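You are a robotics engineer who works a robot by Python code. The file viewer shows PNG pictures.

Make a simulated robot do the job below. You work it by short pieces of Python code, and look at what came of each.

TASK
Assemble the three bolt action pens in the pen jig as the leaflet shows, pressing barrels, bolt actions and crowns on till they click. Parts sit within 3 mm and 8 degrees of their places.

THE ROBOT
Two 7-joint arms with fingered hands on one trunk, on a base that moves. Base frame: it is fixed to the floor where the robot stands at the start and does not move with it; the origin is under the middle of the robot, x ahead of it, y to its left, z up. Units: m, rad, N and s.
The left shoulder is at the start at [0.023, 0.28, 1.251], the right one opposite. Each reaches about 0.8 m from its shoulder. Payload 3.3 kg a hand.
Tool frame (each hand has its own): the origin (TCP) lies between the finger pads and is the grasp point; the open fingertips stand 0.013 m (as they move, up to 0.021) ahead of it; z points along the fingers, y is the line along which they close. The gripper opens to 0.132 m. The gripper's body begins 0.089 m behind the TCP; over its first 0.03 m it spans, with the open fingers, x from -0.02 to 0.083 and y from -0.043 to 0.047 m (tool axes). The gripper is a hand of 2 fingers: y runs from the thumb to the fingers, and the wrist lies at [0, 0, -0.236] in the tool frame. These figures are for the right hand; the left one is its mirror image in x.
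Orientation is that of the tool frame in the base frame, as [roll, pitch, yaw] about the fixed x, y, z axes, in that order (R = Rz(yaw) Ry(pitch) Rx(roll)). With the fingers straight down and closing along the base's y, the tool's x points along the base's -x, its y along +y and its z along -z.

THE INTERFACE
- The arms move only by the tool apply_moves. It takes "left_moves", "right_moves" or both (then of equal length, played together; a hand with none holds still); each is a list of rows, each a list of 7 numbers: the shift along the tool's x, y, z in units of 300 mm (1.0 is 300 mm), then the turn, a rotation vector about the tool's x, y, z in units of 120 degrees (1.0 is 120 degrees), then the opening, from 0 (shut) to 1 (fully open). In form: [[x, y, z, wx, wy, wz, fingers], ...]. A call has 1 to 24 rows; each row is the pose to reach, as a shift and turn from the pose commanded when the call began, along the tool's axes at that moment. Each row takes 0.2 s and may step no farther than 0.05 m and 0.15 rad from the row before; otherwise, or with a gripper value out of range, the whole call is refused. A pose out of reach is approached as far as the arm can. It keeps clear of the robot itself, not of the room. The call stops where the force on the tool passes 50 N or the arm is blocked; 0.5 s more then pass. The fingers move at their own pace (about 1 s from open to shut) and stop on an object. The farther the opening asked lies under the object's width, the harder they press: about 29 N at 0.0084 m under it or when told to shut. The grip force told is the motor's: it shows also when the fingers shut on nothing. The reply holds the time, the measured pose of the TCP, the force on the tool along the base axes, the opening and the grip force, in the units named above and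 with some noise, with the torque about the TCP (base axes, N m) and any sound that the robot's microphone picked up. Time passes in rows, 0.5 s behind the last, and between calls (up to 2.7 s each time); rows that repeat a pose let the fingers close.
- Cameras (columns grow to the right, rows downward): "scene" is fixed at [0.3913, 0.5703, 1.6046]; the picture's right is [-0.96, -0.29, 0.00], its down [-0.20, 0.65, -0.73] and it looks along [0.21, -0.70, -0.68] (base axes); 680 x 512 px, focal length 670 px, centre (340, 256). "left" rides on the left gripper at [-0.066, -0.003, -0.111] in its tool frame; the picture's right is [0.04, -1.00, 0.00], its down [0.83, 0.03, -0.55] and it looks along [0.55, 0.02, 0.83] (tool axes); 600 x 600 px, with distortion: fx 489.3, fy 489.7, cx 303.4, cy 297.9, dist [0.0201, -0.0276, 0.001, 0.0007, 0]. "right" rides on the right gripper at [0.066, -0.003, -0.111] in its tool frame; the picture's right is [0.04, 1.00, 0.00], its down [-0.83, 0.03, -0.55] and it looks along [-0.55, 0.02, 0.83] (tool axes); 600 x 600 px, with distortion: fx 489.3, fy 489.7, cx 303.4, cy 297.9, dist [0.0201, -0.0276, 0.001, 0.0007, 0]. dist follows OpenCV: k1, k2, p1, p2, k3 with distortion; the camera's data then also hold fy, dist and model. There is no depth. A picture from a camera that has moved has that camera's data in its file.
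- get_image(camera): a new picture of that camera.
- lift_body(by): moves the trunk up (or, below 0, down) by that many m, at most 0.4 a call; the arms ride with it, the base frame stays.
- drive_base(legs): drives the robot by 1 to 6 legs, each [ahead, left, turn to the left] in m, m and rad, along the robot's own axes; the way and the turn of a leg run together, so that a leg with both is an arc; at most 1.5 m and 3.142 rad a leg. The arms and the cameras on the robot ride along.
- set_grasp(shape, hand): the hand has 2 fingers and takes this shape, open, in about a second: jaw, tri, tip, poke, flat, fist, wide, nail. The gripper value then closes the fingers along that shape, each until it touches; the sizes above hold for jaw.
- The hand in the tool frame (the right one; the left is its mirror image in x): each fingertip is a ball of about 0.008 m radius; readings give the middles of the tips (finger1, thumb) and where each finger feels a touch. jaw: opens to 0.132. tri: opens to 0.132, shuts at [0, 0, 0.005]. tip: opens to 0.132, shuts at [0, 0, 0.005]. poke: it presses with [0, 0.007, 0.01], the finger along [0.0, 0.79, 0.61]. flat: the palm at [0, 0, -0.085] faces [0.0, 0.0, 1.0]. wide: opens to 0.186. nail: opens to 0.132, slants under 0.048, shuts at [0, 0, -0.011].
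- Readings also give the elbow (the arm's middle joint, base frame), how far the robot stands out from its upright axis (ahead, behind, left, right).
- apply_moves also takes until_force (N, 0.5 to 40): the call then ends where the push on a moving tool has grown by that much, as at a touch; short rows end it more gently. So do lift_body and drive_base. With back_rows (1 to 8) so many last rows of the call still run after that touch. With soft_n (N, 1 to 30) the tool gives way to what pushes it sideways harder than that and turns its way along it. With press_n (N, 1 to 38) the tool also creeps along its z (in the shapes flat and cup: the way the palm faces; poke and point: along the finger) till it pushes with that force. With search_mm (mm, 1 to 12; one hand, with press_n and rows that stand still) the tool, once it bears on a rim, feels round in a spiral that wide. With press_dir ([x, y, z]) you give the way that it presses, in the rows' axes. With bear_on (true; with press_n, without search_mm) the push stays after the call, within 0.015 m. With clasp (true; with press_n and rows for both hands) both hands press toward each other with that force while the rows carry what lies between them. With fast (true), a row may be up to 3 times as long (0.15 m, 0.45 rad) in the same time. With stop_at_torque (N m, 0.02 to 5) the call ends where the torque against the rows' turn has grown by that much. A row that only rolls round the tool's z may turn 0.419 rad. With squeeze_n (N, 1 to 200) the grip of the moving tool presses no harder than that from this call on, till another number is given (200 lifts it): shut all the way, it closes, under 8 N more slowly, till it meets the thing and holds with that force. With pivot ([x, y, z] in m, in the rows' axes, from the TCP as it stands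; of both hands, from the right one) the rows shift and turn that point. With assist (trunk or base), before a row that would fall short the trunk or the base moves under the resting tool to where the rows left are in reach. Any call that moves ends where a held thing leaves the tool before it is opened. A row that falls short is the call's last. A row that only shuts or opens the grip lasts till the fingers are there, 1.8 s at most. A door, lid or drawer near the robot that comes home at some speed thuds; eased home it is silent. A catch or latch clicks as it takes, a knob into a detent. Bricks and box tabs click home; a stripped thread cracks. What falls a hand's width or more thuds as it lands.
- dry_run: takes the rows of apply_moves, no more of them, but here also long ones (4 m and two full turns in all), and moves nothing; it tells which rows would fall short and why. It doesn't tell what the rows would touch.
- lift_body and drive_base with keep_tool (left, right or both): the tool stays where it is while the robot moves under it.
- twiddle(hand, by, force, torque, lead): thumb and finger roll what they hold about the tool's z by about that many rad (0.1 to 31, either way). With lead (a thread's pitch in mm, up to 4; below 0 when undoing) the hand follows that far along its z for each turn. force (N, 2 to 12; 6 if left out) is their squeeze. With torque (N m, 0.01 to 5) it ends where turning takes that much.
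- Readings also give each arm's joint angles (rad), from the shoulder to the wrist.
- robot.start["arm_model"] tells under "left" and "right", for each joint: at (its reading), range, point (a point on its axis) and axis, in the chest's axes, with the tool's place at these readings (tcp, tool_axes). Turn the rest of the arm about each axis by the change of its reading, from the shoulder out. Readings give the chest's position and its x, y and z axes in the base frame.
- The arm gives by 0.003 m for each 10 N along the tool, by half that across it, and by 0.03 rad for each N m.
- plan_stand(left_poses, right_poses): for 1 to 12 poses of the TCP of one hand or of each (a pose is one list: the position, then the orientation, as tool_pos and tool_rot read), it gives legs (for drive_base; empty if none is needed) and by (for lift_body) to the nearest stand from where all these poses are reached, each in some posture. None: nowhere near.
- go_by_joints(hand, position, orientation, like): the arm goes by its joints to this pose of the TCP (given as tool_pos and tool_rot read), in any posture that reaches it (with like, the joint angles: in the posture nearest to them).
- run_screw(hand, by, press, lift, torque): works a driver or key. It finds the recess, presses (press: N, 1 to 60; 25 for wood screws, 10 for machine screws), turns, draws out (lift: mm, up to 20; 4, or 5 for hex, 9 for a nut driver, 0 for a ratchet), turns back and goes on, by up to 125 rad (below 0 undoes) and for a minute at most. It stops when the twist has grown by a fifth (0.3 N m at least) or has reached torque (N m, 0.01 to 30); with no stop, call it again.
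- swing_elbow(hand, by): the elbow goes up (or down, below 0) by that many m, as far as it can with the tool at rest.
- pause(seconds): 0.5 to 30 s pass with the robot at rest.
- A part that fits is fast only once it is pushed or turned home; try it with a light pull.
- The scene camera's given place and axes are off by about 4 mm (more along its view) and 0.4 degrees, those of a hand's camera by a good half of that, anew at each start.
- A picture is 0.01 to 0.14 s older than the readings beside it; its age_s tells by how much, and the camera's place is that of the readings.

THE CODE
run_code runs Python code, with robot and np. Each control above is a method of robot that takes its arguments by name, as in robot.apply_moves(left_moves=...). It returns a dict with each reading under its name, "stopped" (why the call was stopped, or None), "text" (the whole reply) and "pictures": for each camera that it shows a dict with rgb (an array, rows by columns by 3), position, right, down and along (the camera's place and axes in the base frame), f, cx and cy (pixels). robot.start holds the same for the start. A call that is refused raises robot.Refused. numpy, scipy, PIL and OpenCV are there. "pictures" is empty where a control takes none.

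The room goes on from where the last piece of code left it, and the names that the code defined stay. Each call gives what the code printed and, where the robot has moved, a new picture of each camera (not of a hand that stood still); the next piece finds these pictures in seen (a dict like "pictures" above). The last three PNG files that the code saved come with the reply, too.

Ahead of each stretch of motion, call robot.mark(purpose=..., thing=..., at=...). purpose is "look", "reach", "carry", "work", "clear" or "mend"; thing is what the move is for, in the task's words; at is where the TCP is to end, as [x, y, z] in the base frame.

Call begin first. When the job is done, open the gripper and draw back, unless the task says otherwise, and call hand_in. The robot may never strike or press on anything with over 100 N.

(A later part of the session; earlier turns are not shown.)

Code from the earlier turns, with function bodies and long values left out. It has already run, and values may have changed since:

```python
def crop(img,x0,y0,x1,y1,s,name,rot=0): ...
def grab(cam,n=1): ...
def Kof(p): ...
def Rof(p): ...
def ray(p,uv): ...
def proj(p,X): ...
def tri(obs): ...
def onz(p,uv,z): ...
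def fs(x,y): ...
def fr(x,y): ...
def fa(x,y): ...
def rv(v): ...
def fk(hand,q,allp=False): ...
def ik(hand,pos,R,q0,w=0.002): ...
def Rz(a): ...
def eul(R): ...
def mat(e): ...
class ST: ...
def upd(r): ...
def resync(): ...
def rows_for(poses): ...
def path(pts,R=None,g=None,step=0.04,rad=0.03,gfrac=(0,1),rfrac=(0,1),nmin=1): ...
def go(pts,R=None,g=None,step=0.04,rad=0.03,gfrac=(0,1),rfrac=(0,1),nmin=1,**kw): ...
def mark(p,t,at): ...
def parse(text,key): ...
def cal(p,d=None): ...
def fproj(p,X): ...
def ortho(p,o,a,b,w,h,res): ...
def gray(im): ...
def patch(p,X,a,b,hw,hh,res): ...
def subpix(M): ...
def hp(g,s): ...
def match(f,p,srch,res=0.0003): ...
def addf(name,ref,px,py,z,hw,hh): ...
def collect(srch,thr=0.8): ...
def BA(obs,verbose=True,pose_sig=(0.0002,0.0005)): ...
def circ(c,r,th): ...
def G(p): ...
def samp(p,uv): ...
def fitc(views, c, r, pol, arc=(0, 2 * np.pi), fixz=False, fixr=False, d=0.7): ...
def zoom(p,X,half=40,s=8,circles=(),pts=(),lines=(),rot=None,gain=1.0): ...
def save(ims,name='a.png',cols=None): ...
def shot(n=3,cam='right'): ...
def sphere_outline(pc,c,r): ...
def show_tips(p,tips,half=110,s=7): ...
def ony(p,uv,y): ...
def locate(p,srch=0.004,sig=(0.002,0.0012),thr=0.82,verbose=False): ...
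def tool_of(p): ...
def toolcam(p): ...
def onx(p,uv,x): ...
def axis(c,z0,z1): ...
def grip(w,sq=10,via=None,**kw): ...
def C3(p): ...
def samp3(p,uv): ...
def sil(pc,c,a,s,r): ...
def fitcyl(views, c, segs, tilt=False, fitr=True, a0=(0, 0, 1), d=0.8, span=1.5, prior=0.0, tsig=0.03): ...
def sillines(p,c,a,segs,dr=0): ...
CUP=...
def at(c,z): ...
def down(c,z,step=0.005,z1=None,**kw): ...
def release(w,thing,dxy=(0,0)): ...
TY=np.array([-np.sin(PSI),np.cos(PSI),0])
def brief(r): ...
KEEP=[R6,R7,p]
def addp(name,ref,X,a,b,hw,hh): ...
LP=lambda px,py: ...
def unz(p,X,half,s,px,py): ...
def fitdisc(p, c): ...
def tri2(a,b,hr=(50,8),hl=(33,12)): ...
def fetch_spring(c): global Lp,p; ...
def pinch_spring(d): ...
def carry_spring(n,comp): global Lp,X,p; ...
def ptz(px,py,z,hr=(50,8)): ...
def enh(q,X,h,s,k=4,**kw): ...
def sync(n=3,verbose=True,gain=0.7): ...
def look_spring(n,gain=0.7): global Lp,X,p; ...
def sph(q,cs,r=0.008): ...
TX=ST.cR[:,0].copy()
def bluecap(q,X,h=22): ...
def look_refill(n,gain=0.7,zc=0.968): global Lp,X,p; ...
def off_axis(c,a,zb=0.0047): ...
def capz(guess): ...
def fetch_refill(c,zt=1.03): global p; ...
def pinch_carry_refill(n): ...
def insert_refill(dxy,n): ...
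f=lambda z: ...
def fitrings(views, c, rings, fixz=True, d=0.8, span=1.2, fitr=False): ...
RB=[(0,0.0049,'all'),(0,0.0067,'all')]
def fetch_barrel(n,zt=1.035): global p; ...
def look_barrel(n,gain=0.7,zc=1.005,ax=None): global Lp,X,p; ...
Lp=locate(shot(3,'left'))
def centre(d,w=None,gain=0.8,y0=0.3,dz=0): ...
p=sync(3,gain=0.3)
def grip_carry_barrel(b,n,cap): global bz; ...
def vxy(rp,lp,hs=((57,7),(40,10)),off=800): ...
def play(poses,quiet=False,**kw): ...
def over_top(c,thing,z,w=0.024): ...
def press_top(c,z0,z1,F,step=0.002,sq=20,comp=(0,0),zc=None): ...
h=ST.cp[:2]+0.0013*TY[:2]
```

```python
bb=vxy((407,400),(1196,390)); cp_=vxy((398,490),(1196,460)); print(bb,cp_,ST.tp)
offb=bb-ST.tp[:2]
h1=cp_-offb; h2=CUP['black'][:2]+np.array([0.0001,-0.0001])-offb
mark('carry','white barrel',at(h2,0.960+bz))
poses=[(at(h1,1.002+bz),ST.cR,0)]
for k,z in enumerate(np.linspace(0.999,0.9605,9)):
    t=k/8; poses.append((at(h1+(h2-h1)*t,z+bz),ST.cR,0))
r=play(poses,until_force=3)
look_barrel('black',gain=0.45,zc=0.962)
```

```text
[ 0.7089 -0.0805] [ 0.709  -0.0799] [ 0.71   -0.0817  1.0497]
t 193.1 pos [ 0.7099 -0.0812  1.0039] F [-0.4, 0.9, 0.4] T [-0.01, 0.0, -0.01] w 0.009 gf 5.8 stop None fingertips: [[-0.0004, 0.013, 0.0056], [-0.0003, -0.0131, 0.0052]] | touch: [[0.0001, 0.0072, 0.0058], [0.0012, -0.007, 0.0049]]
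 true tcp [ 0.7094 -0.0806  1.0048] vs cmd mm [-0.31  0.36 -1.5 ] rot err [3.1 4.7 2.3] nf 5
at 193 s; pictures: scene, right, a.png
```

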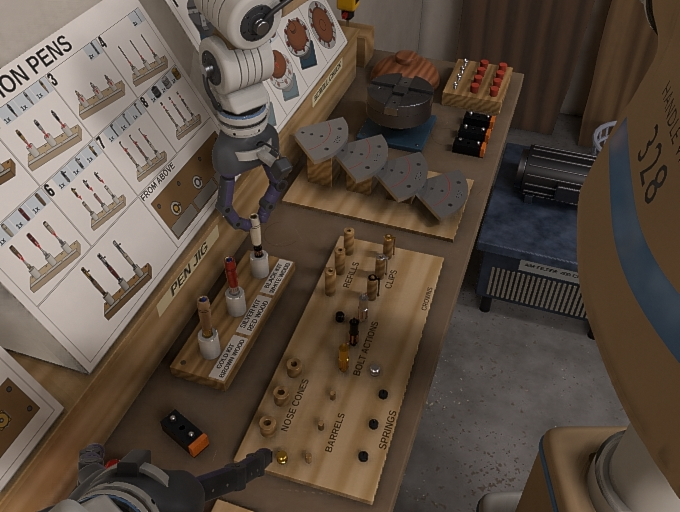

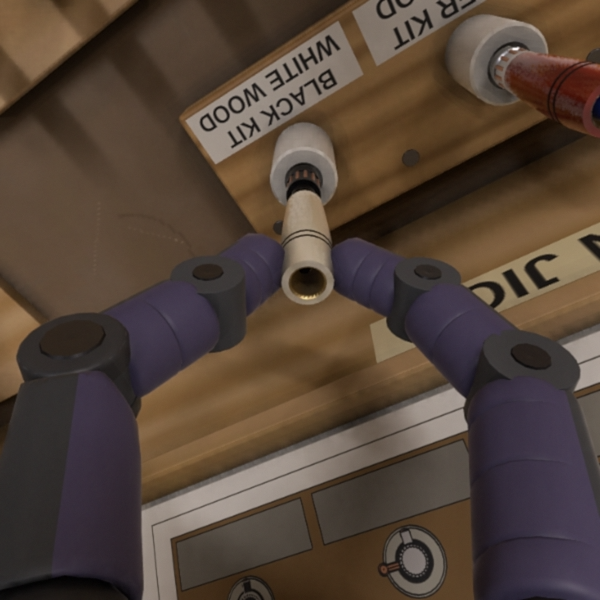

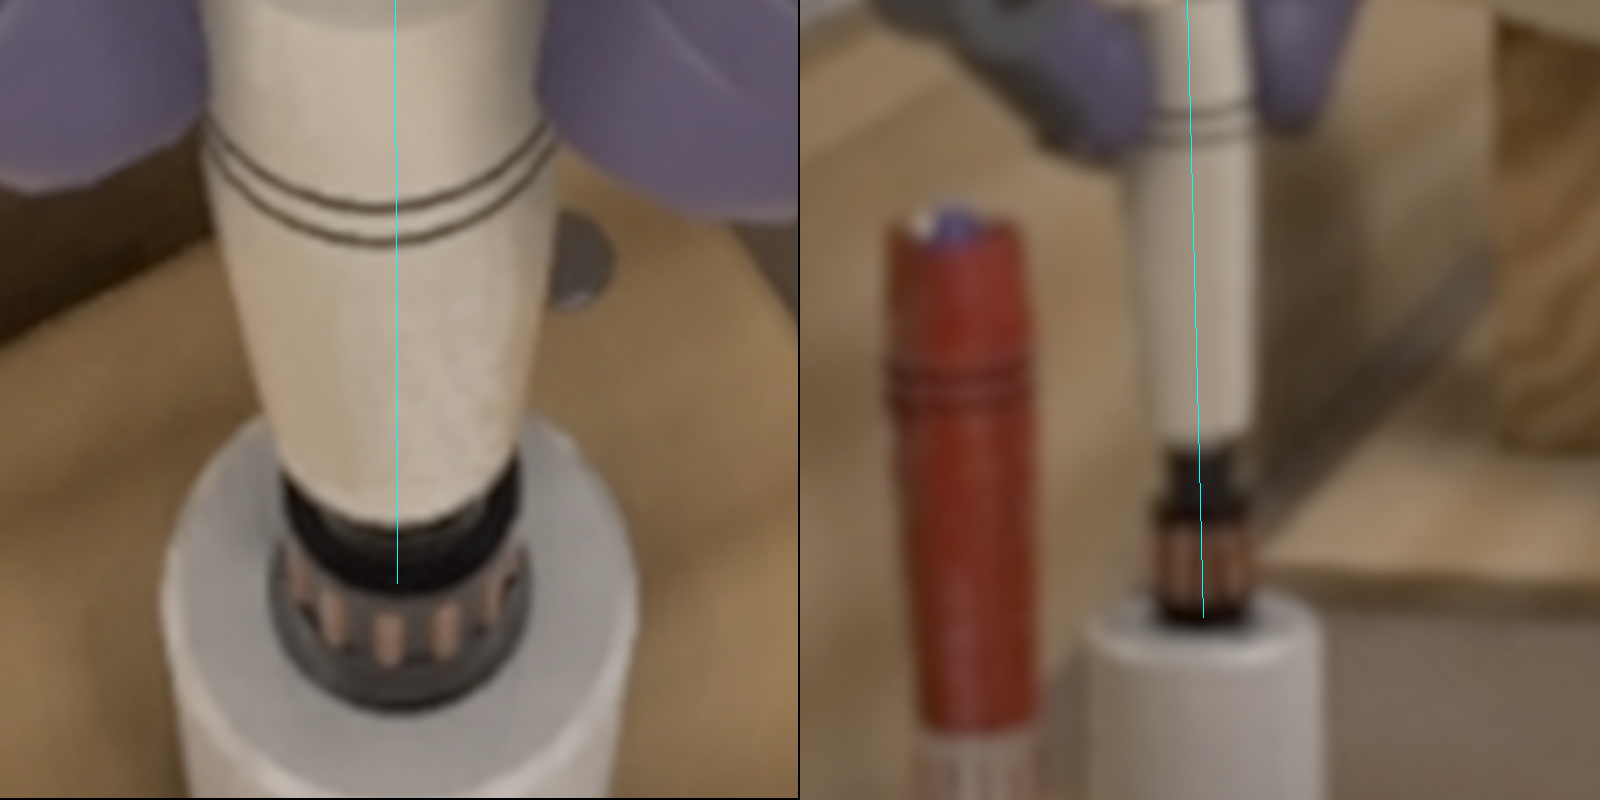

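```python
h=ST.cp[:2]-0.0003*TY[:2]
mark('carry','white barrel',at(h,0.954+bz))
r=down(h,0.951+bz,step=0.0015,until_force=4)
look_barrel('black',gain=0.6,zc=0.962)
print('bottom z',ST.tp[2]-bz)
o=fitrings([p],at(ST.tp,ST.tp[2]-bz+0.0495),RB,span=1.0); print(o); top=o[0]
if r['stopped'] and ST.tp[2]-bz<0.9562:
    h=(top[:2]+CUP['black'][:2])/2+0.0005*TY[:2]-np.array([0.0005,0])
    over_top(h,'white barrel',1.0235)
    look_barrel('black',gain=0.6,zc=1.005)
```

```text
t 194.9 pos [ 0.7067 -0.0821  1.0003] F [0.6, -0.6, 0.3] T [-0.02, 0.0, 0.01] w 0.0094 gf 6.5 stop stopped in row 6 (right hand): the force on the tool changed by as much as was asked; the commanded pose now lies on the row's line, as far along as the tool got fingertips: [[-0.0004, 0.013, 0.0056], [-0.0003, -0.0131, 0.0052]] | touch: [[-0.0002, 0.0064, 0.0053], [0.0007, -0.0067, 0.0051]]
 true tcp [ 0.7081 -0.0809  1.0005] vs cmd mm [-1.25  0.1  -0.28] rot err [2.4 6.9 0.8] nf 5
bottom z 0.9547643003973943
(array([ 0.709 , -0.0802,  1.0043]), [0.0049, 0.0067], np.float64(15.495901853505844))
t 197.9 pos [ 0.7067 -0.081   1.0216] F [-0.1, 1.1, 0.9] T [0.02, -0.02, 0.0] w 0.0 gf 18.5 stop None fingertips: [[-0.0002, 0.0071, 0.0056], [-0.0005, -0.0042, 0.005]]
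 true tcp [ 0.7071 -0.0797  1.0226] vs cmd mm [-1.45 -0.23 -0.88] rot err [3.4 6.6 0.8] nf 7
at 198 s; pictures: scene, right, a.png
```

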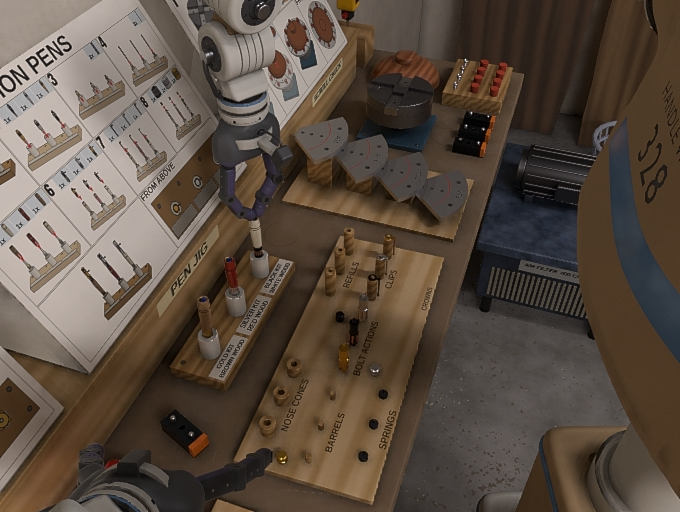

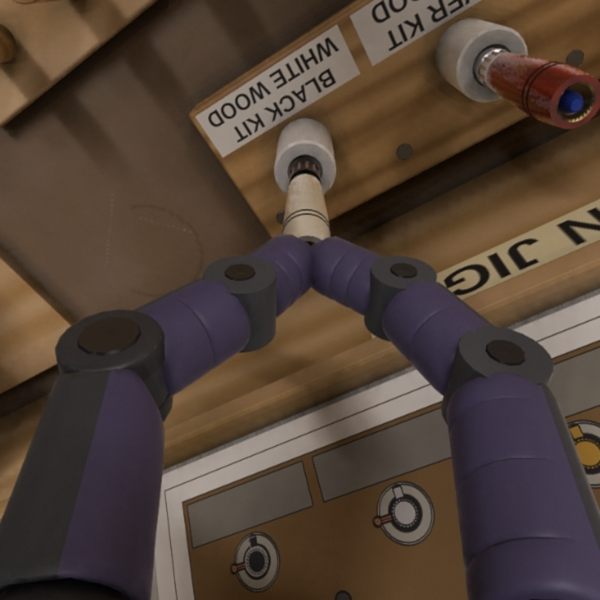

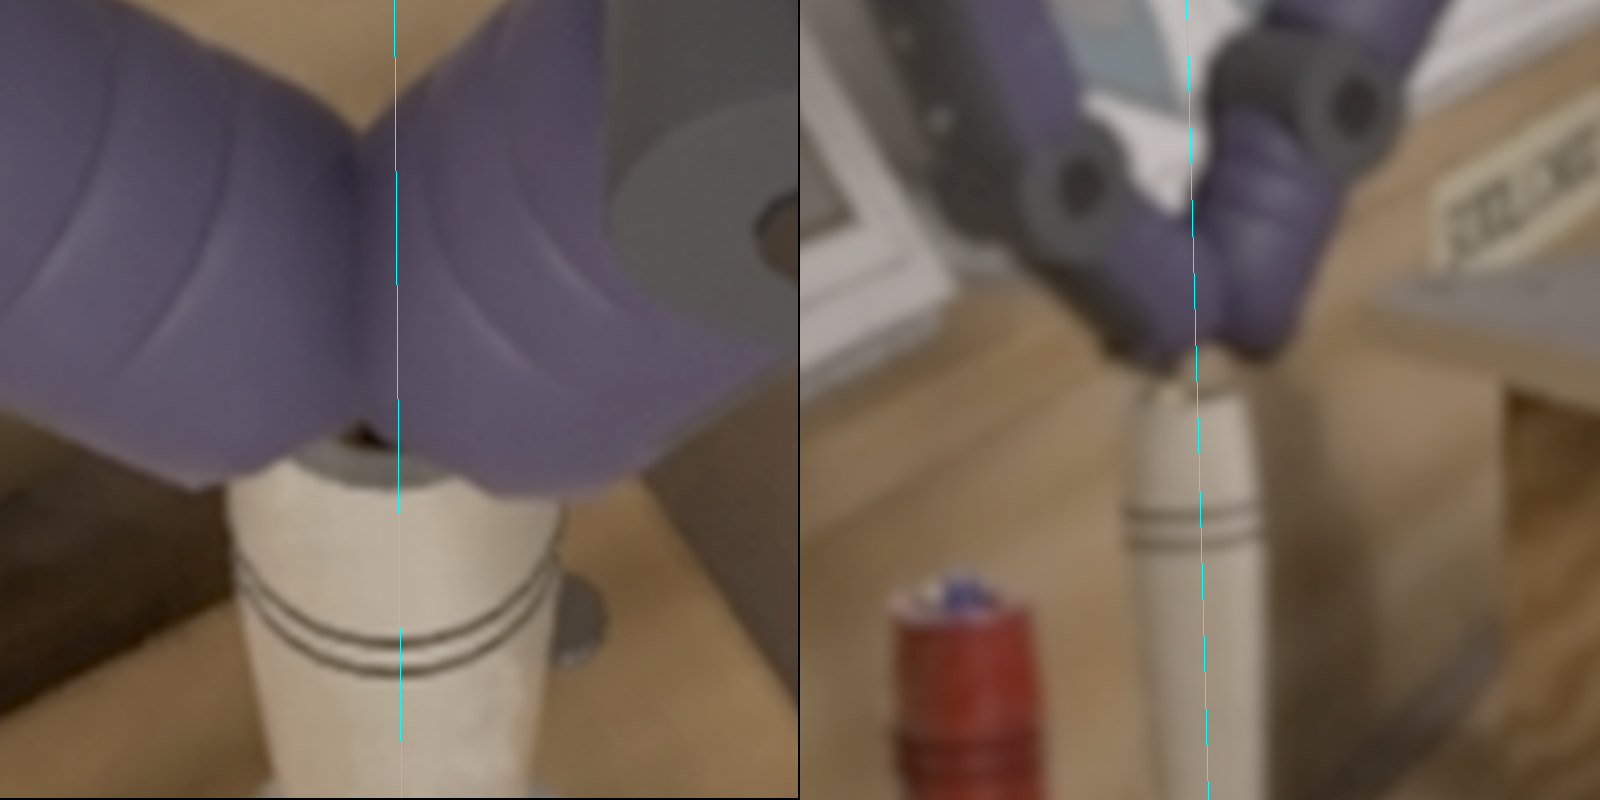

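```python
h=ST.cp[:2]-0.0012*TY[:2]-0.0004*TX[:2]
mark('work','white barrel',at(h,1.010))
r=press_top(h,1.0195,0.998,28,comp=(-0.002,-0.0007),zc=1.016)
look_barrel('black',gain=0.0,zc=0.975)
```

```text
t 201.0 pos [ 0.7086 -0.0809  1.0124] F [0.7, 0.9, 4.5] T [-0.03, 0.0, -0.02] w 0.0 gf 20.3 stop stopped in row 12 (right hand): the force on the tool changed by as much as was asked; the commanded pose now lies on the row's line, as far along as the tool got fingertips: [[0.0003, 0.0066, 0.0035], [-0.0005, -0.0024, 0.0032]] | heard: snap
 true tcp [ 0.7079 -0.0795  1.0129] vs cmd mm [2.63 2.09 0.  ] rot err [4.3 5.7 1.5] nf 6
at 201 s; pictures: scene, right, a.png
```

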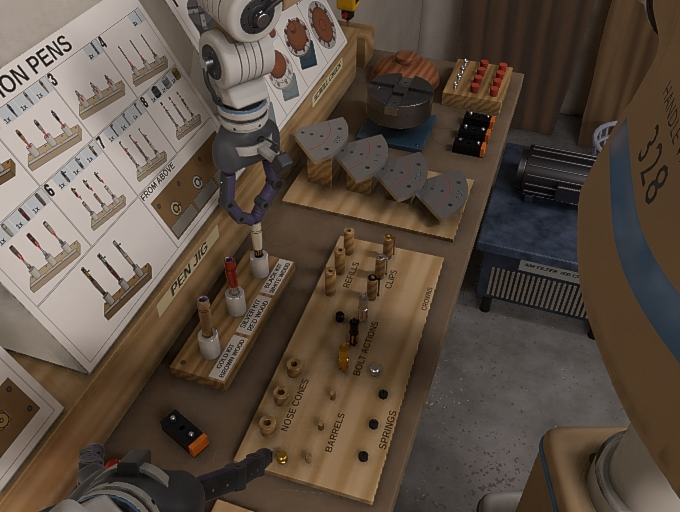

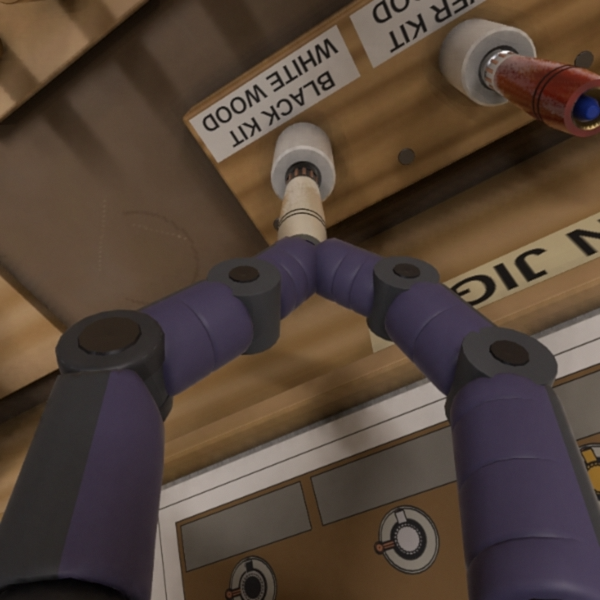

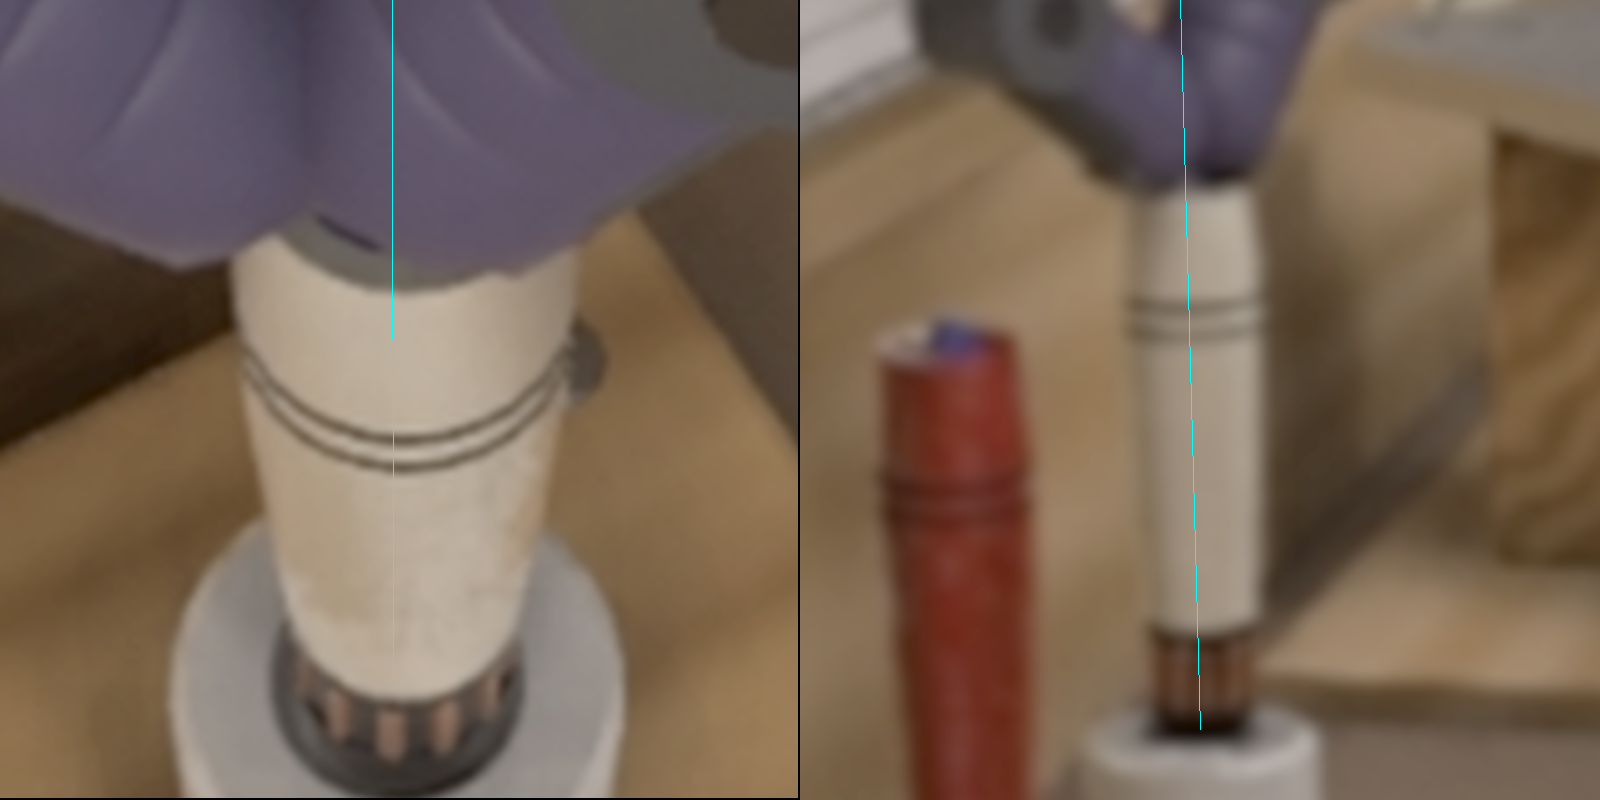

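```python
BOLT={'gold':np.array([0.540,0.050,0.935]),'black':np.array([0.540,0.004,0.935]),'silver':np.array([0.540,-0.042,0.935])}
ALL={f'K{i}':q for i,q in enumerate(KEEP)}
for nm in ['R0l','R1l','R3l','R6l','R7l','L1l','S6']:
    ALL[nm]=globals()[nm]
ALL['Lp']=Lp
def vis(X,m=15):
    out=[]
    for nm,q in ALL.items():
        pc=cal(q); v=np.array(X)-pc['position']
        if v@pc['along']<0.05: continue
        if (v@pc['along'])/np.linalg.norm(v)<0.7: continue
        u=fproj(pc,np.array(X)); H,W=q['rgb'].shape[:2]
        if m<u[0]<W-m and m<u[1]<H-m: out.append((nm,round(np.linalg.norm(v),3),u.round().tolist()))
    return sorted(out,key=lambda a:a[1])
for n in BOLT: print(n,vis(BOLT[n]-[0,0,0.01]))
```

```text
gold [('K4', np.float64(0.162), [123.0, 92.0]), ('K15', np.float64(0.176), [197.0, 293.0]), ('K8', np.float64(0.181), [345.0, 404.0]), ('K18', np.float64(0.187), [72.0, 381.0]), ('K17', np.float64(0.2), [85.0, 340.0]), ('Lp', np.float64(0.43), [131.0, 163.0]), ('R0l', np.float64(0.473), [484.0, 265.0]), ('R1l', np.float64(0.593), [446.0, 204.0]), ('S6', np.float64(0.869), [344.0, 353.0])]
black [('K4', np.float64(0.183), [16.0, 176.0]), ('K8', np.float64(0.201), [243.0, 450.0]), ('K15', np.float64(0.201), [102.0, 348.0]), ('R0l', np.float64(0.459), [433.0, 263.0]), ('Lp', np.float64(0.472), [136.0, 185.0]), ('R1l', np.float64(0.581), [406.0, 202.0]), ('S6', np.float64(0.897), [353.0, 327.0])]
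silver [('K8', np.float64(0.228), [154.0, 490.0]), ('K15', np.float64(0.233), [20.0, 395.0]), ('R0l', np.float64(0.448), [383.0, 261.0]), ('Lp', np.float64(0.515), [141.0, 203.0]), ('R1l', np.float64(0.573), [366.0, 201.0]), ('S6', np.float64(0.927), [363.0, 303.0])]
at 201 s; pictures: none, as the robot has not moved
```

```python
ims=[]
for nm,n,h,s in [('K4','gold',60,5),('K8','gold',60,5),('K18','gold',60,5),('K8','black',60,5),('K15','black',60,5),('K8','silver',60,5)]:
    c=BOLT[n]; ims.append(zoom(ALL[nm],c-[0,0,0.015],h,s,pts=[c,at(c,0.8905)],gain=1.5))
save(ims,'a.png',3)
ims=[]
for n in BOLT:
    c=BOLT[n]; ims.append(zoom(ALL['R0l'],c-[0,0,0.015],30,10,pts=[c,at(c,0.8905)],gain=1.5))
for q in (Lp,ALL['S6']): ims.append(zoom(q,BOLT['black']-[0,0,0.015],50,6,pts=[BOLT[n] for n in BOLT],gain=1.5))
save(ims,'b.png',3)
```

```text
at 201 s; pictures: a.png, b.png
```

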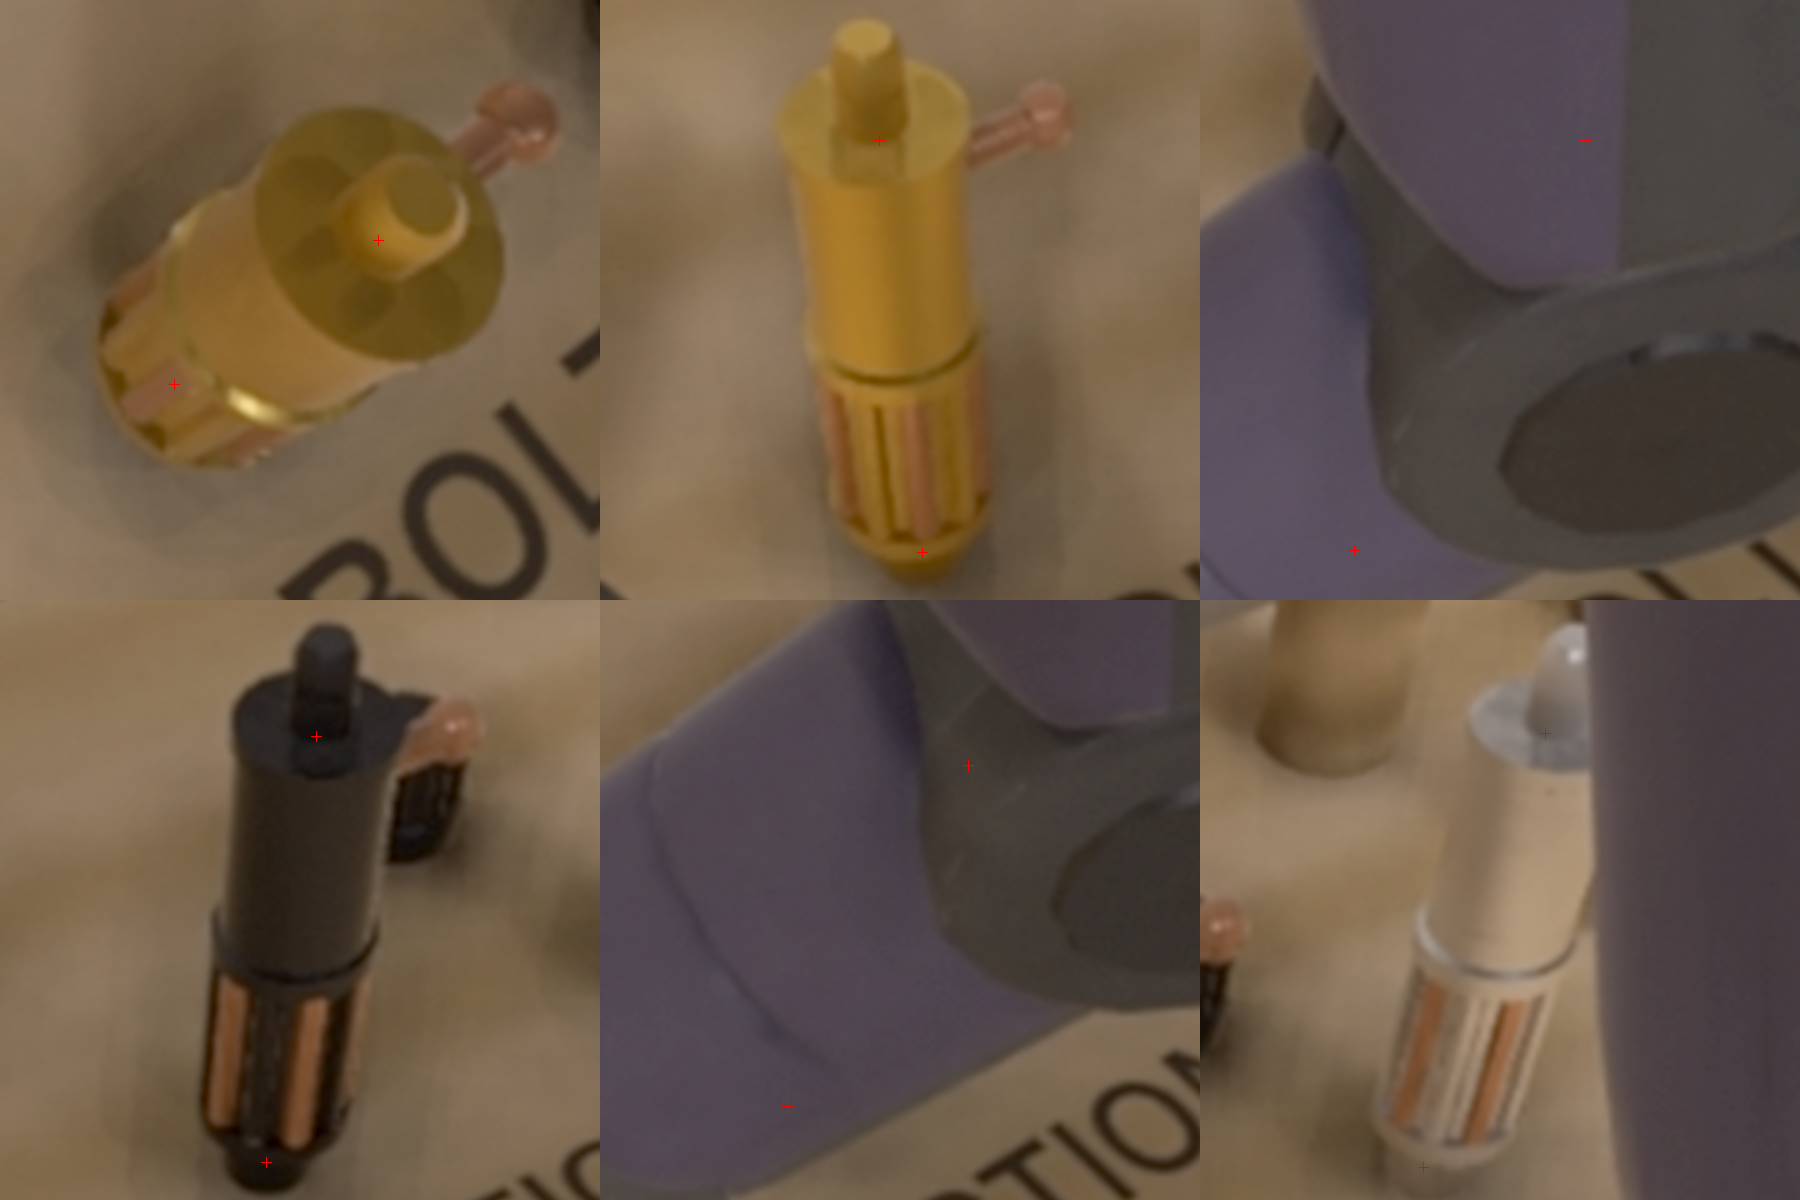

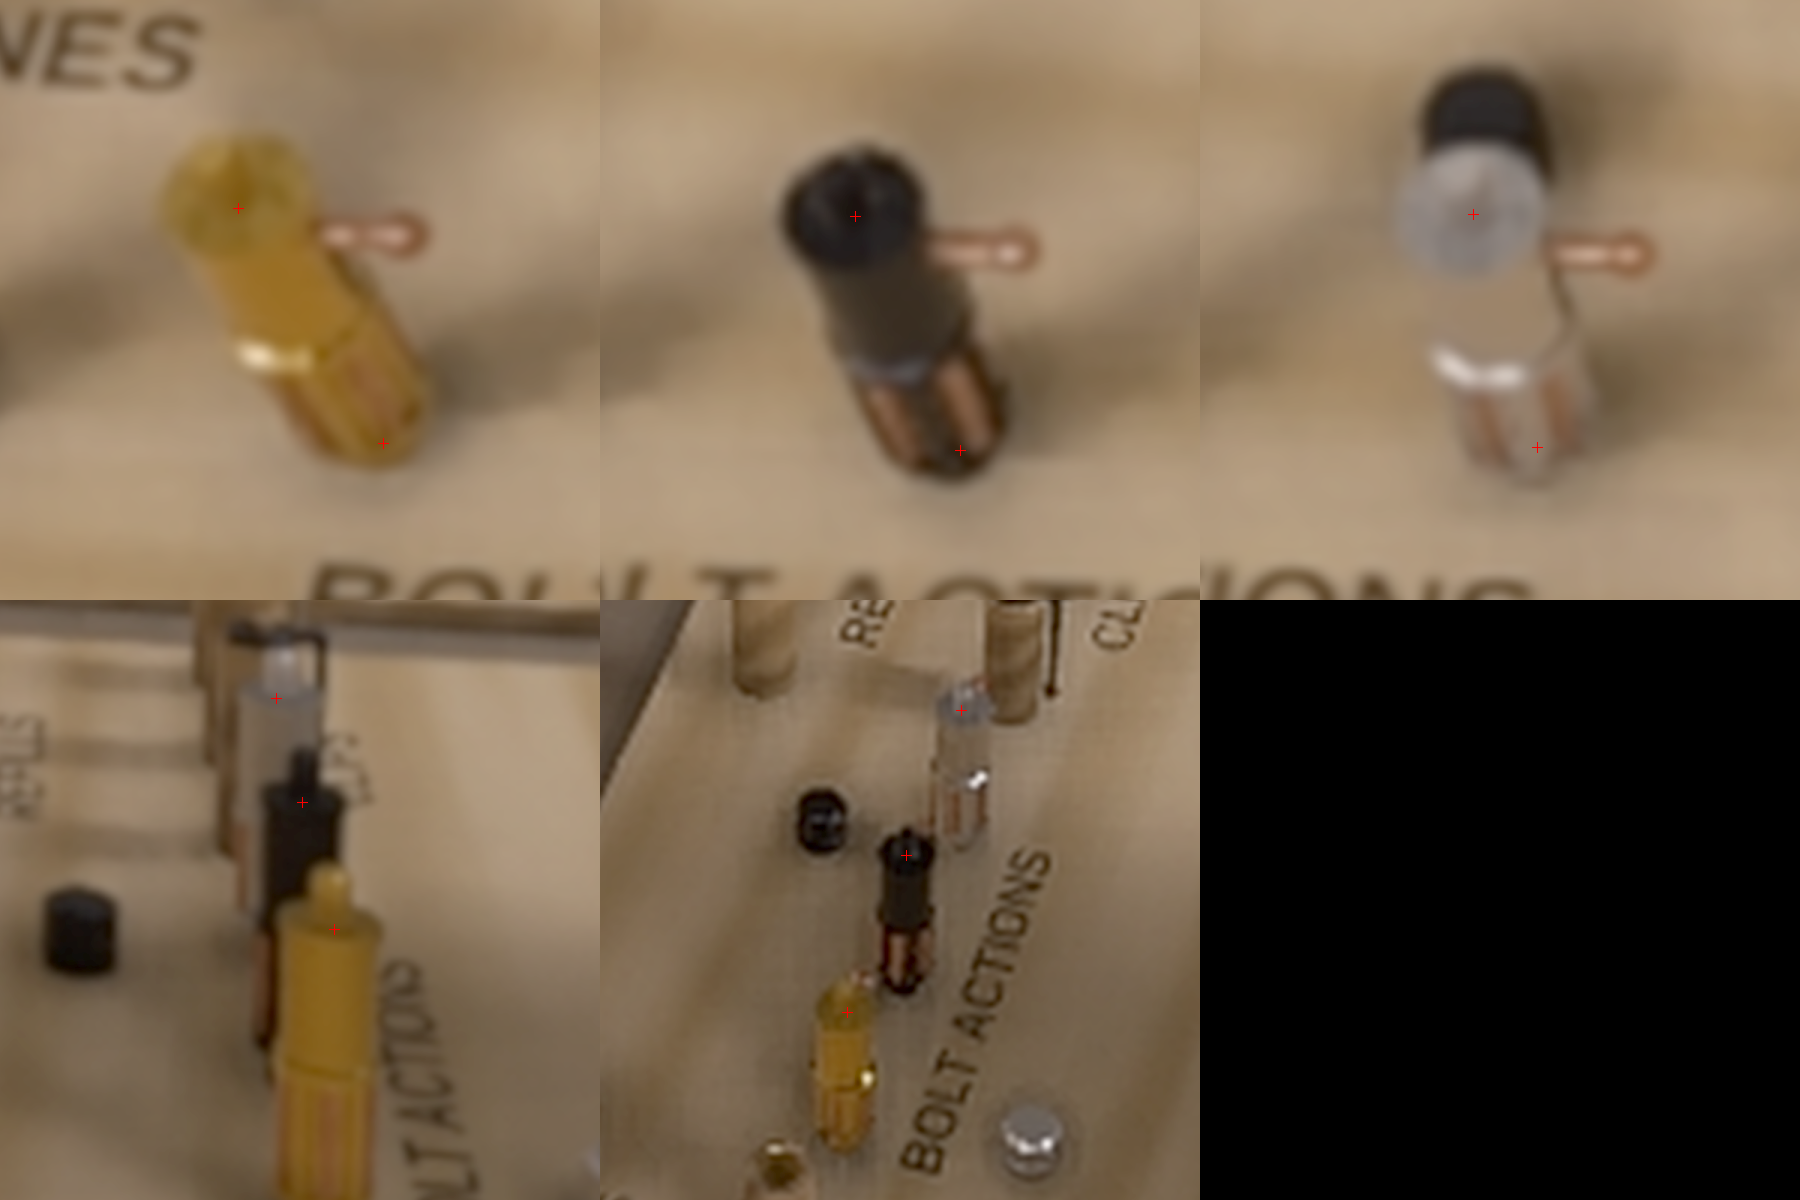

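View /workdir/runs/start0/a.png

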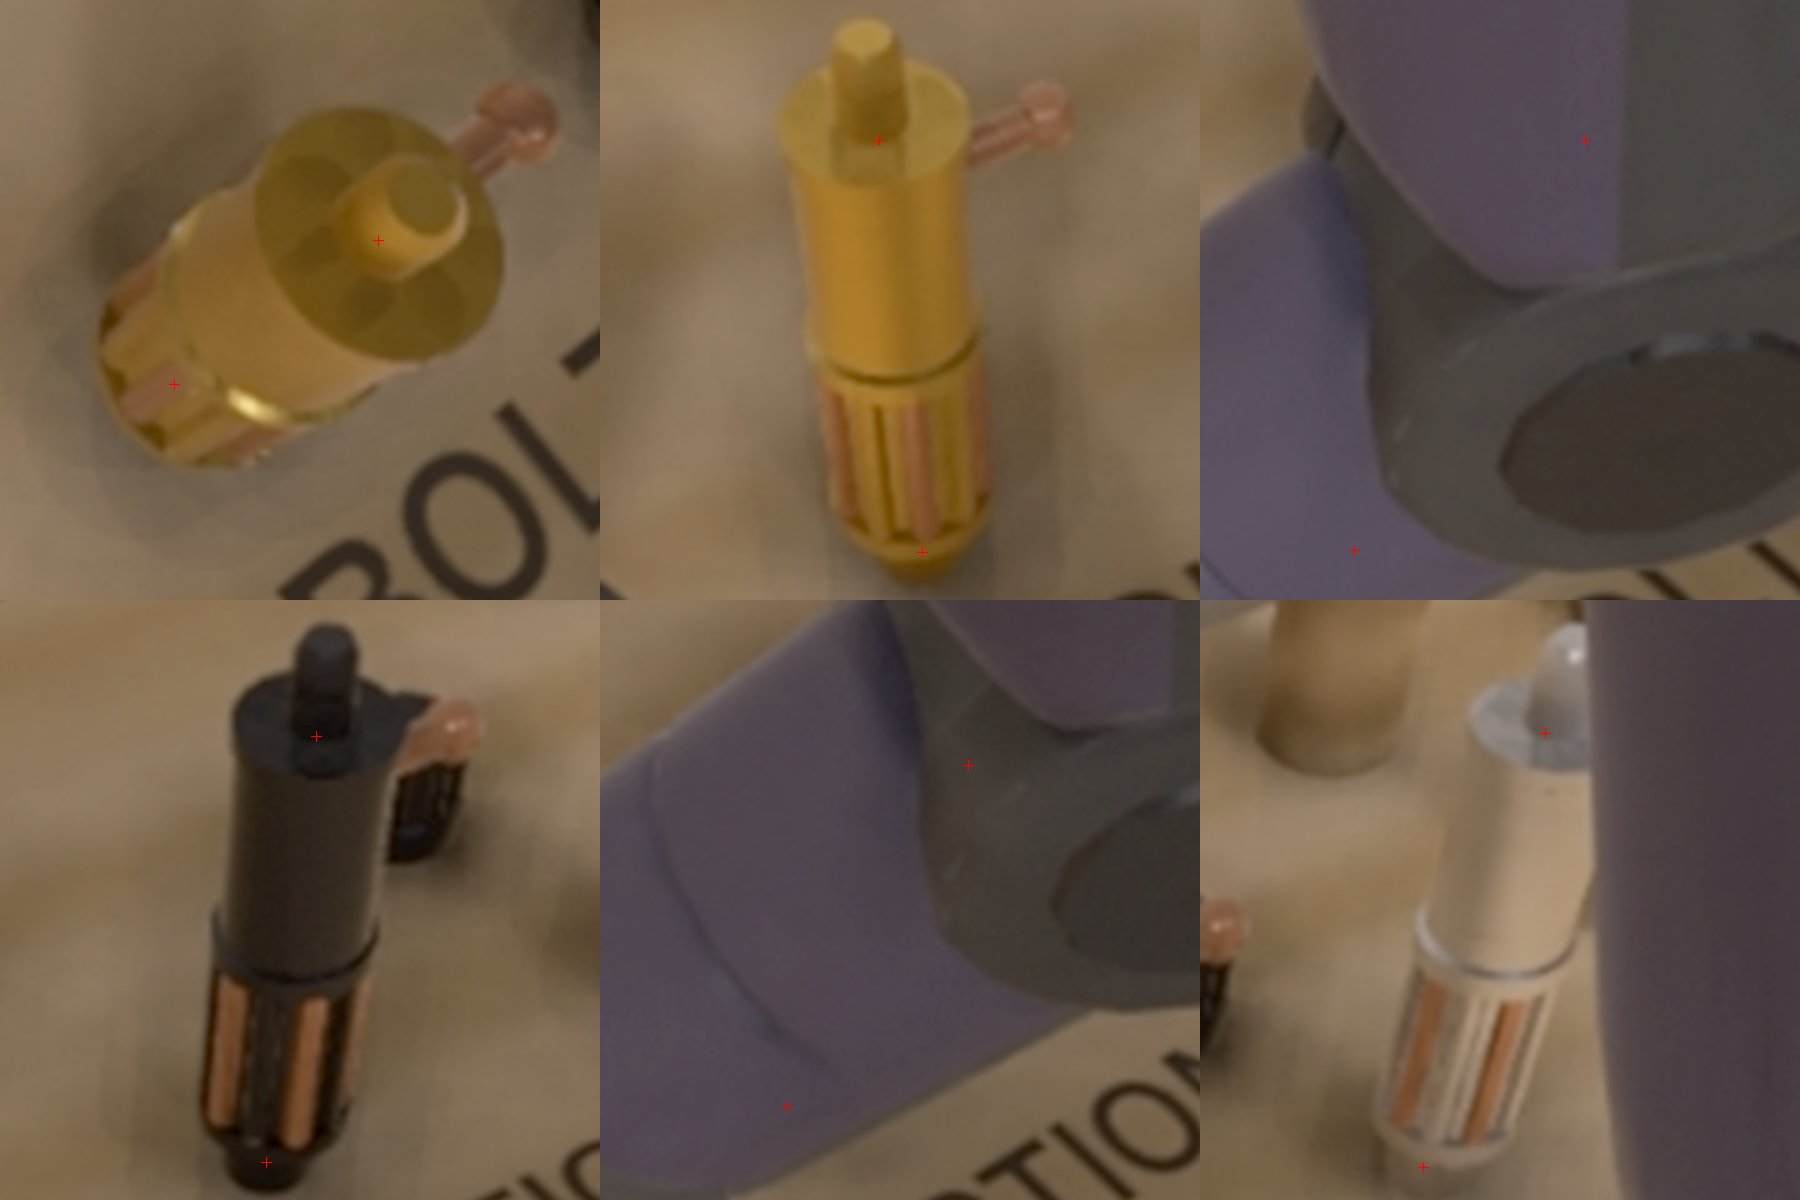

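View /workdir/runs/start0/b.png

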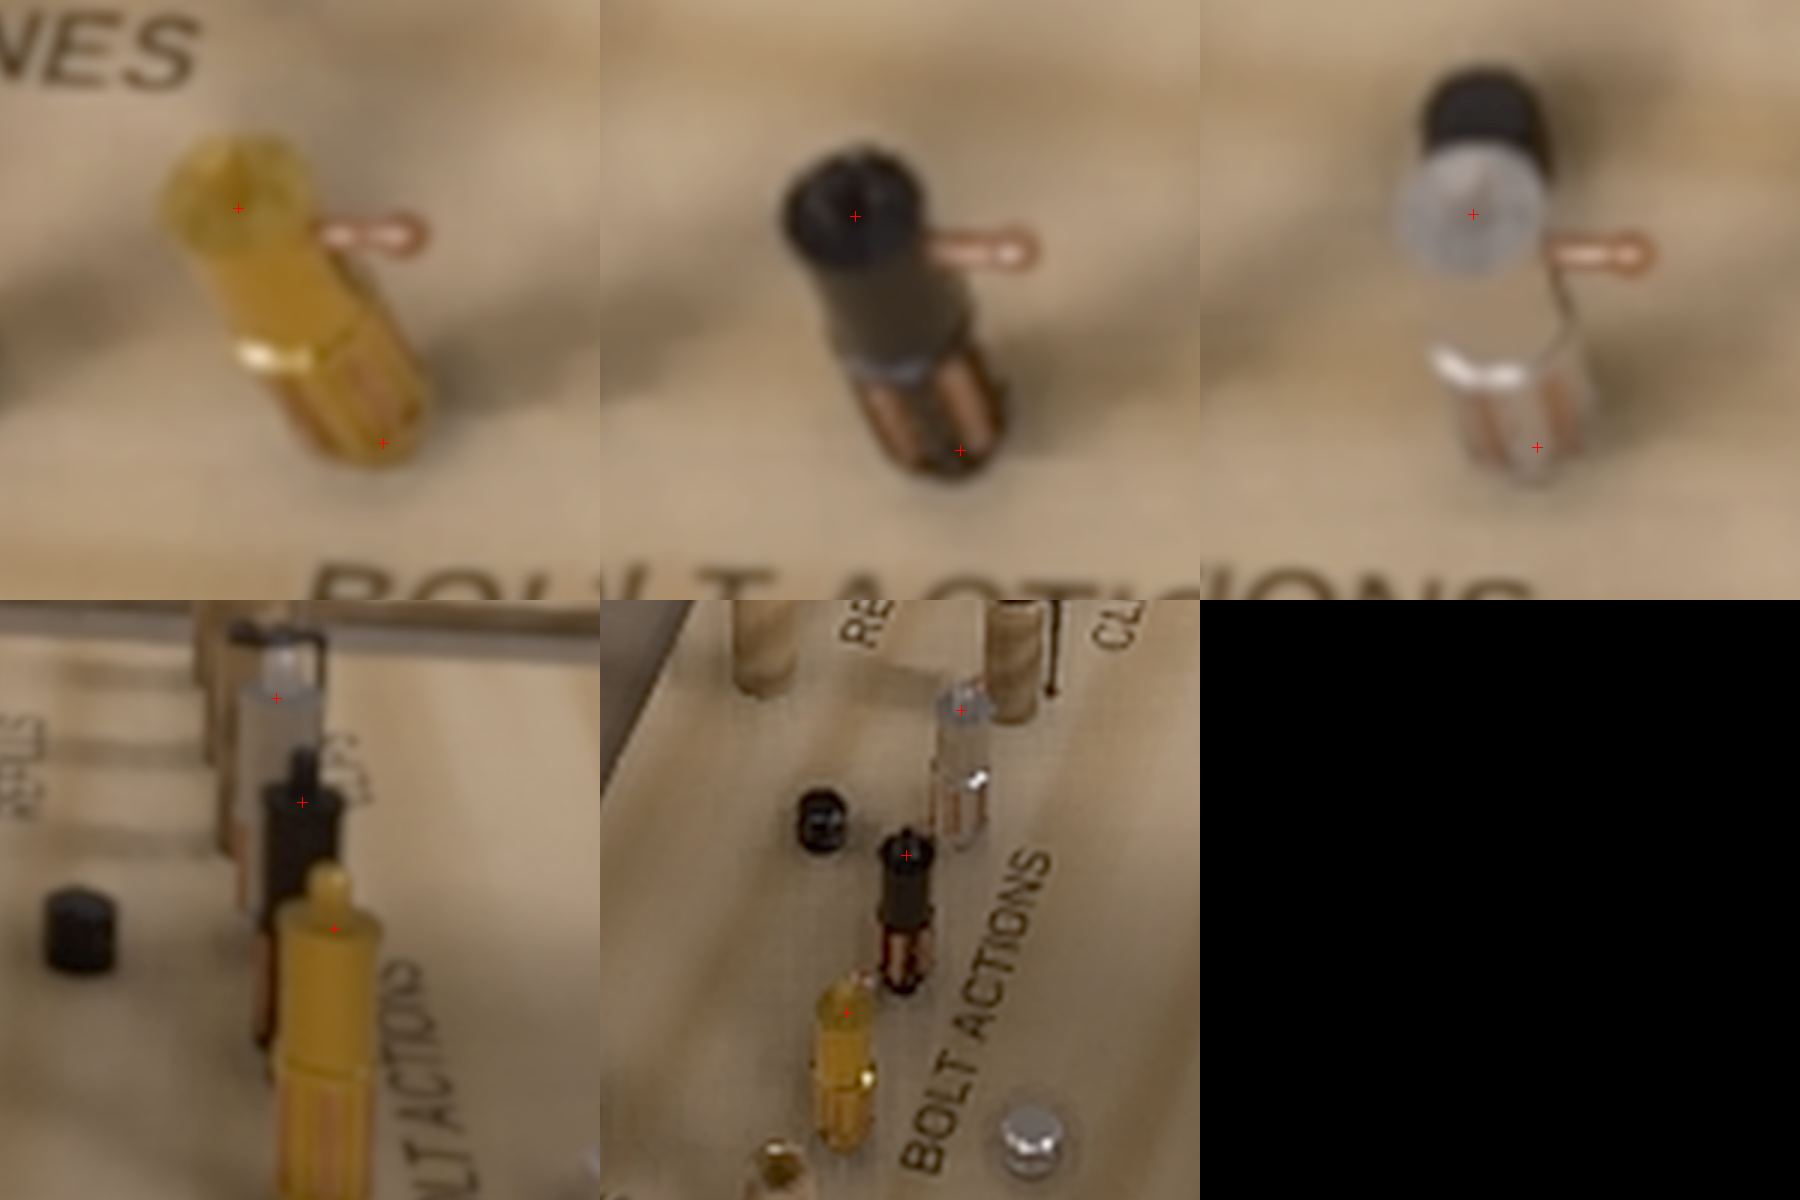

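```python
X0=BOLT['gold']-[0,0,0.015]
def t2(a,b): return tri([(cal(ALL['K4']),unz(ALL['K4'],X0,60,5,*a)),(cal(ALL['K8']),unz(ALL['K8'],X0,60,5,*b))])
tf=t2((379,234),(274,121)); pt=t2((421,199),(264,37)); kb=t2((517,122),(444,116)); print(tf,pt,kb)
o=fitrings([ALL['K4'],ALL['K8']],tf[0],[(0,0.0068,'all')],fixz=False,fitr=True,span=0.5); print(o)
c=o[0]; print('knob',kb[0]-c,np.degrees(np.arctan2(*(kb[0]-c)[1::-1])))
q=ALL['K8']; ls=[]
for z,r in [(0.8905,0.0044),(0.8975,0.0044),(0.8975,0.0068),(0.915,0.0072)]: ls.append((at(c,z),r))
save([zoom(q,at(c,0.918),70,7,circles=ls+[(c,o[1][0]),(at(c,pt[0][2]),0.0018),(c,0.0025)],gain=1.5),zoom(q,at(c,0.918),70,7,gain=1.5)])
```

```text
(array([0.5402, 0.0502, 0.9365]), [0.00013253009051066033, 0.00013253009051066527]) (array([0.5404, 0.0502, 0.9434]), [8.219329441305434e-05, 8.219329441300242e-05]) (array([0.5402, 0.0367, 0.9305]), [9.944859303842506e-05, 9.944859303851856e-05])
(array([0.5404, 0.0502, 0.9365]), [np.float64(0.006548056340608142)], np.float64(4.591189888329458))
knob [-0.0002 -0.0135 -0.006 ] -90.73695892306374
at 201 s; pictures: a.png
```

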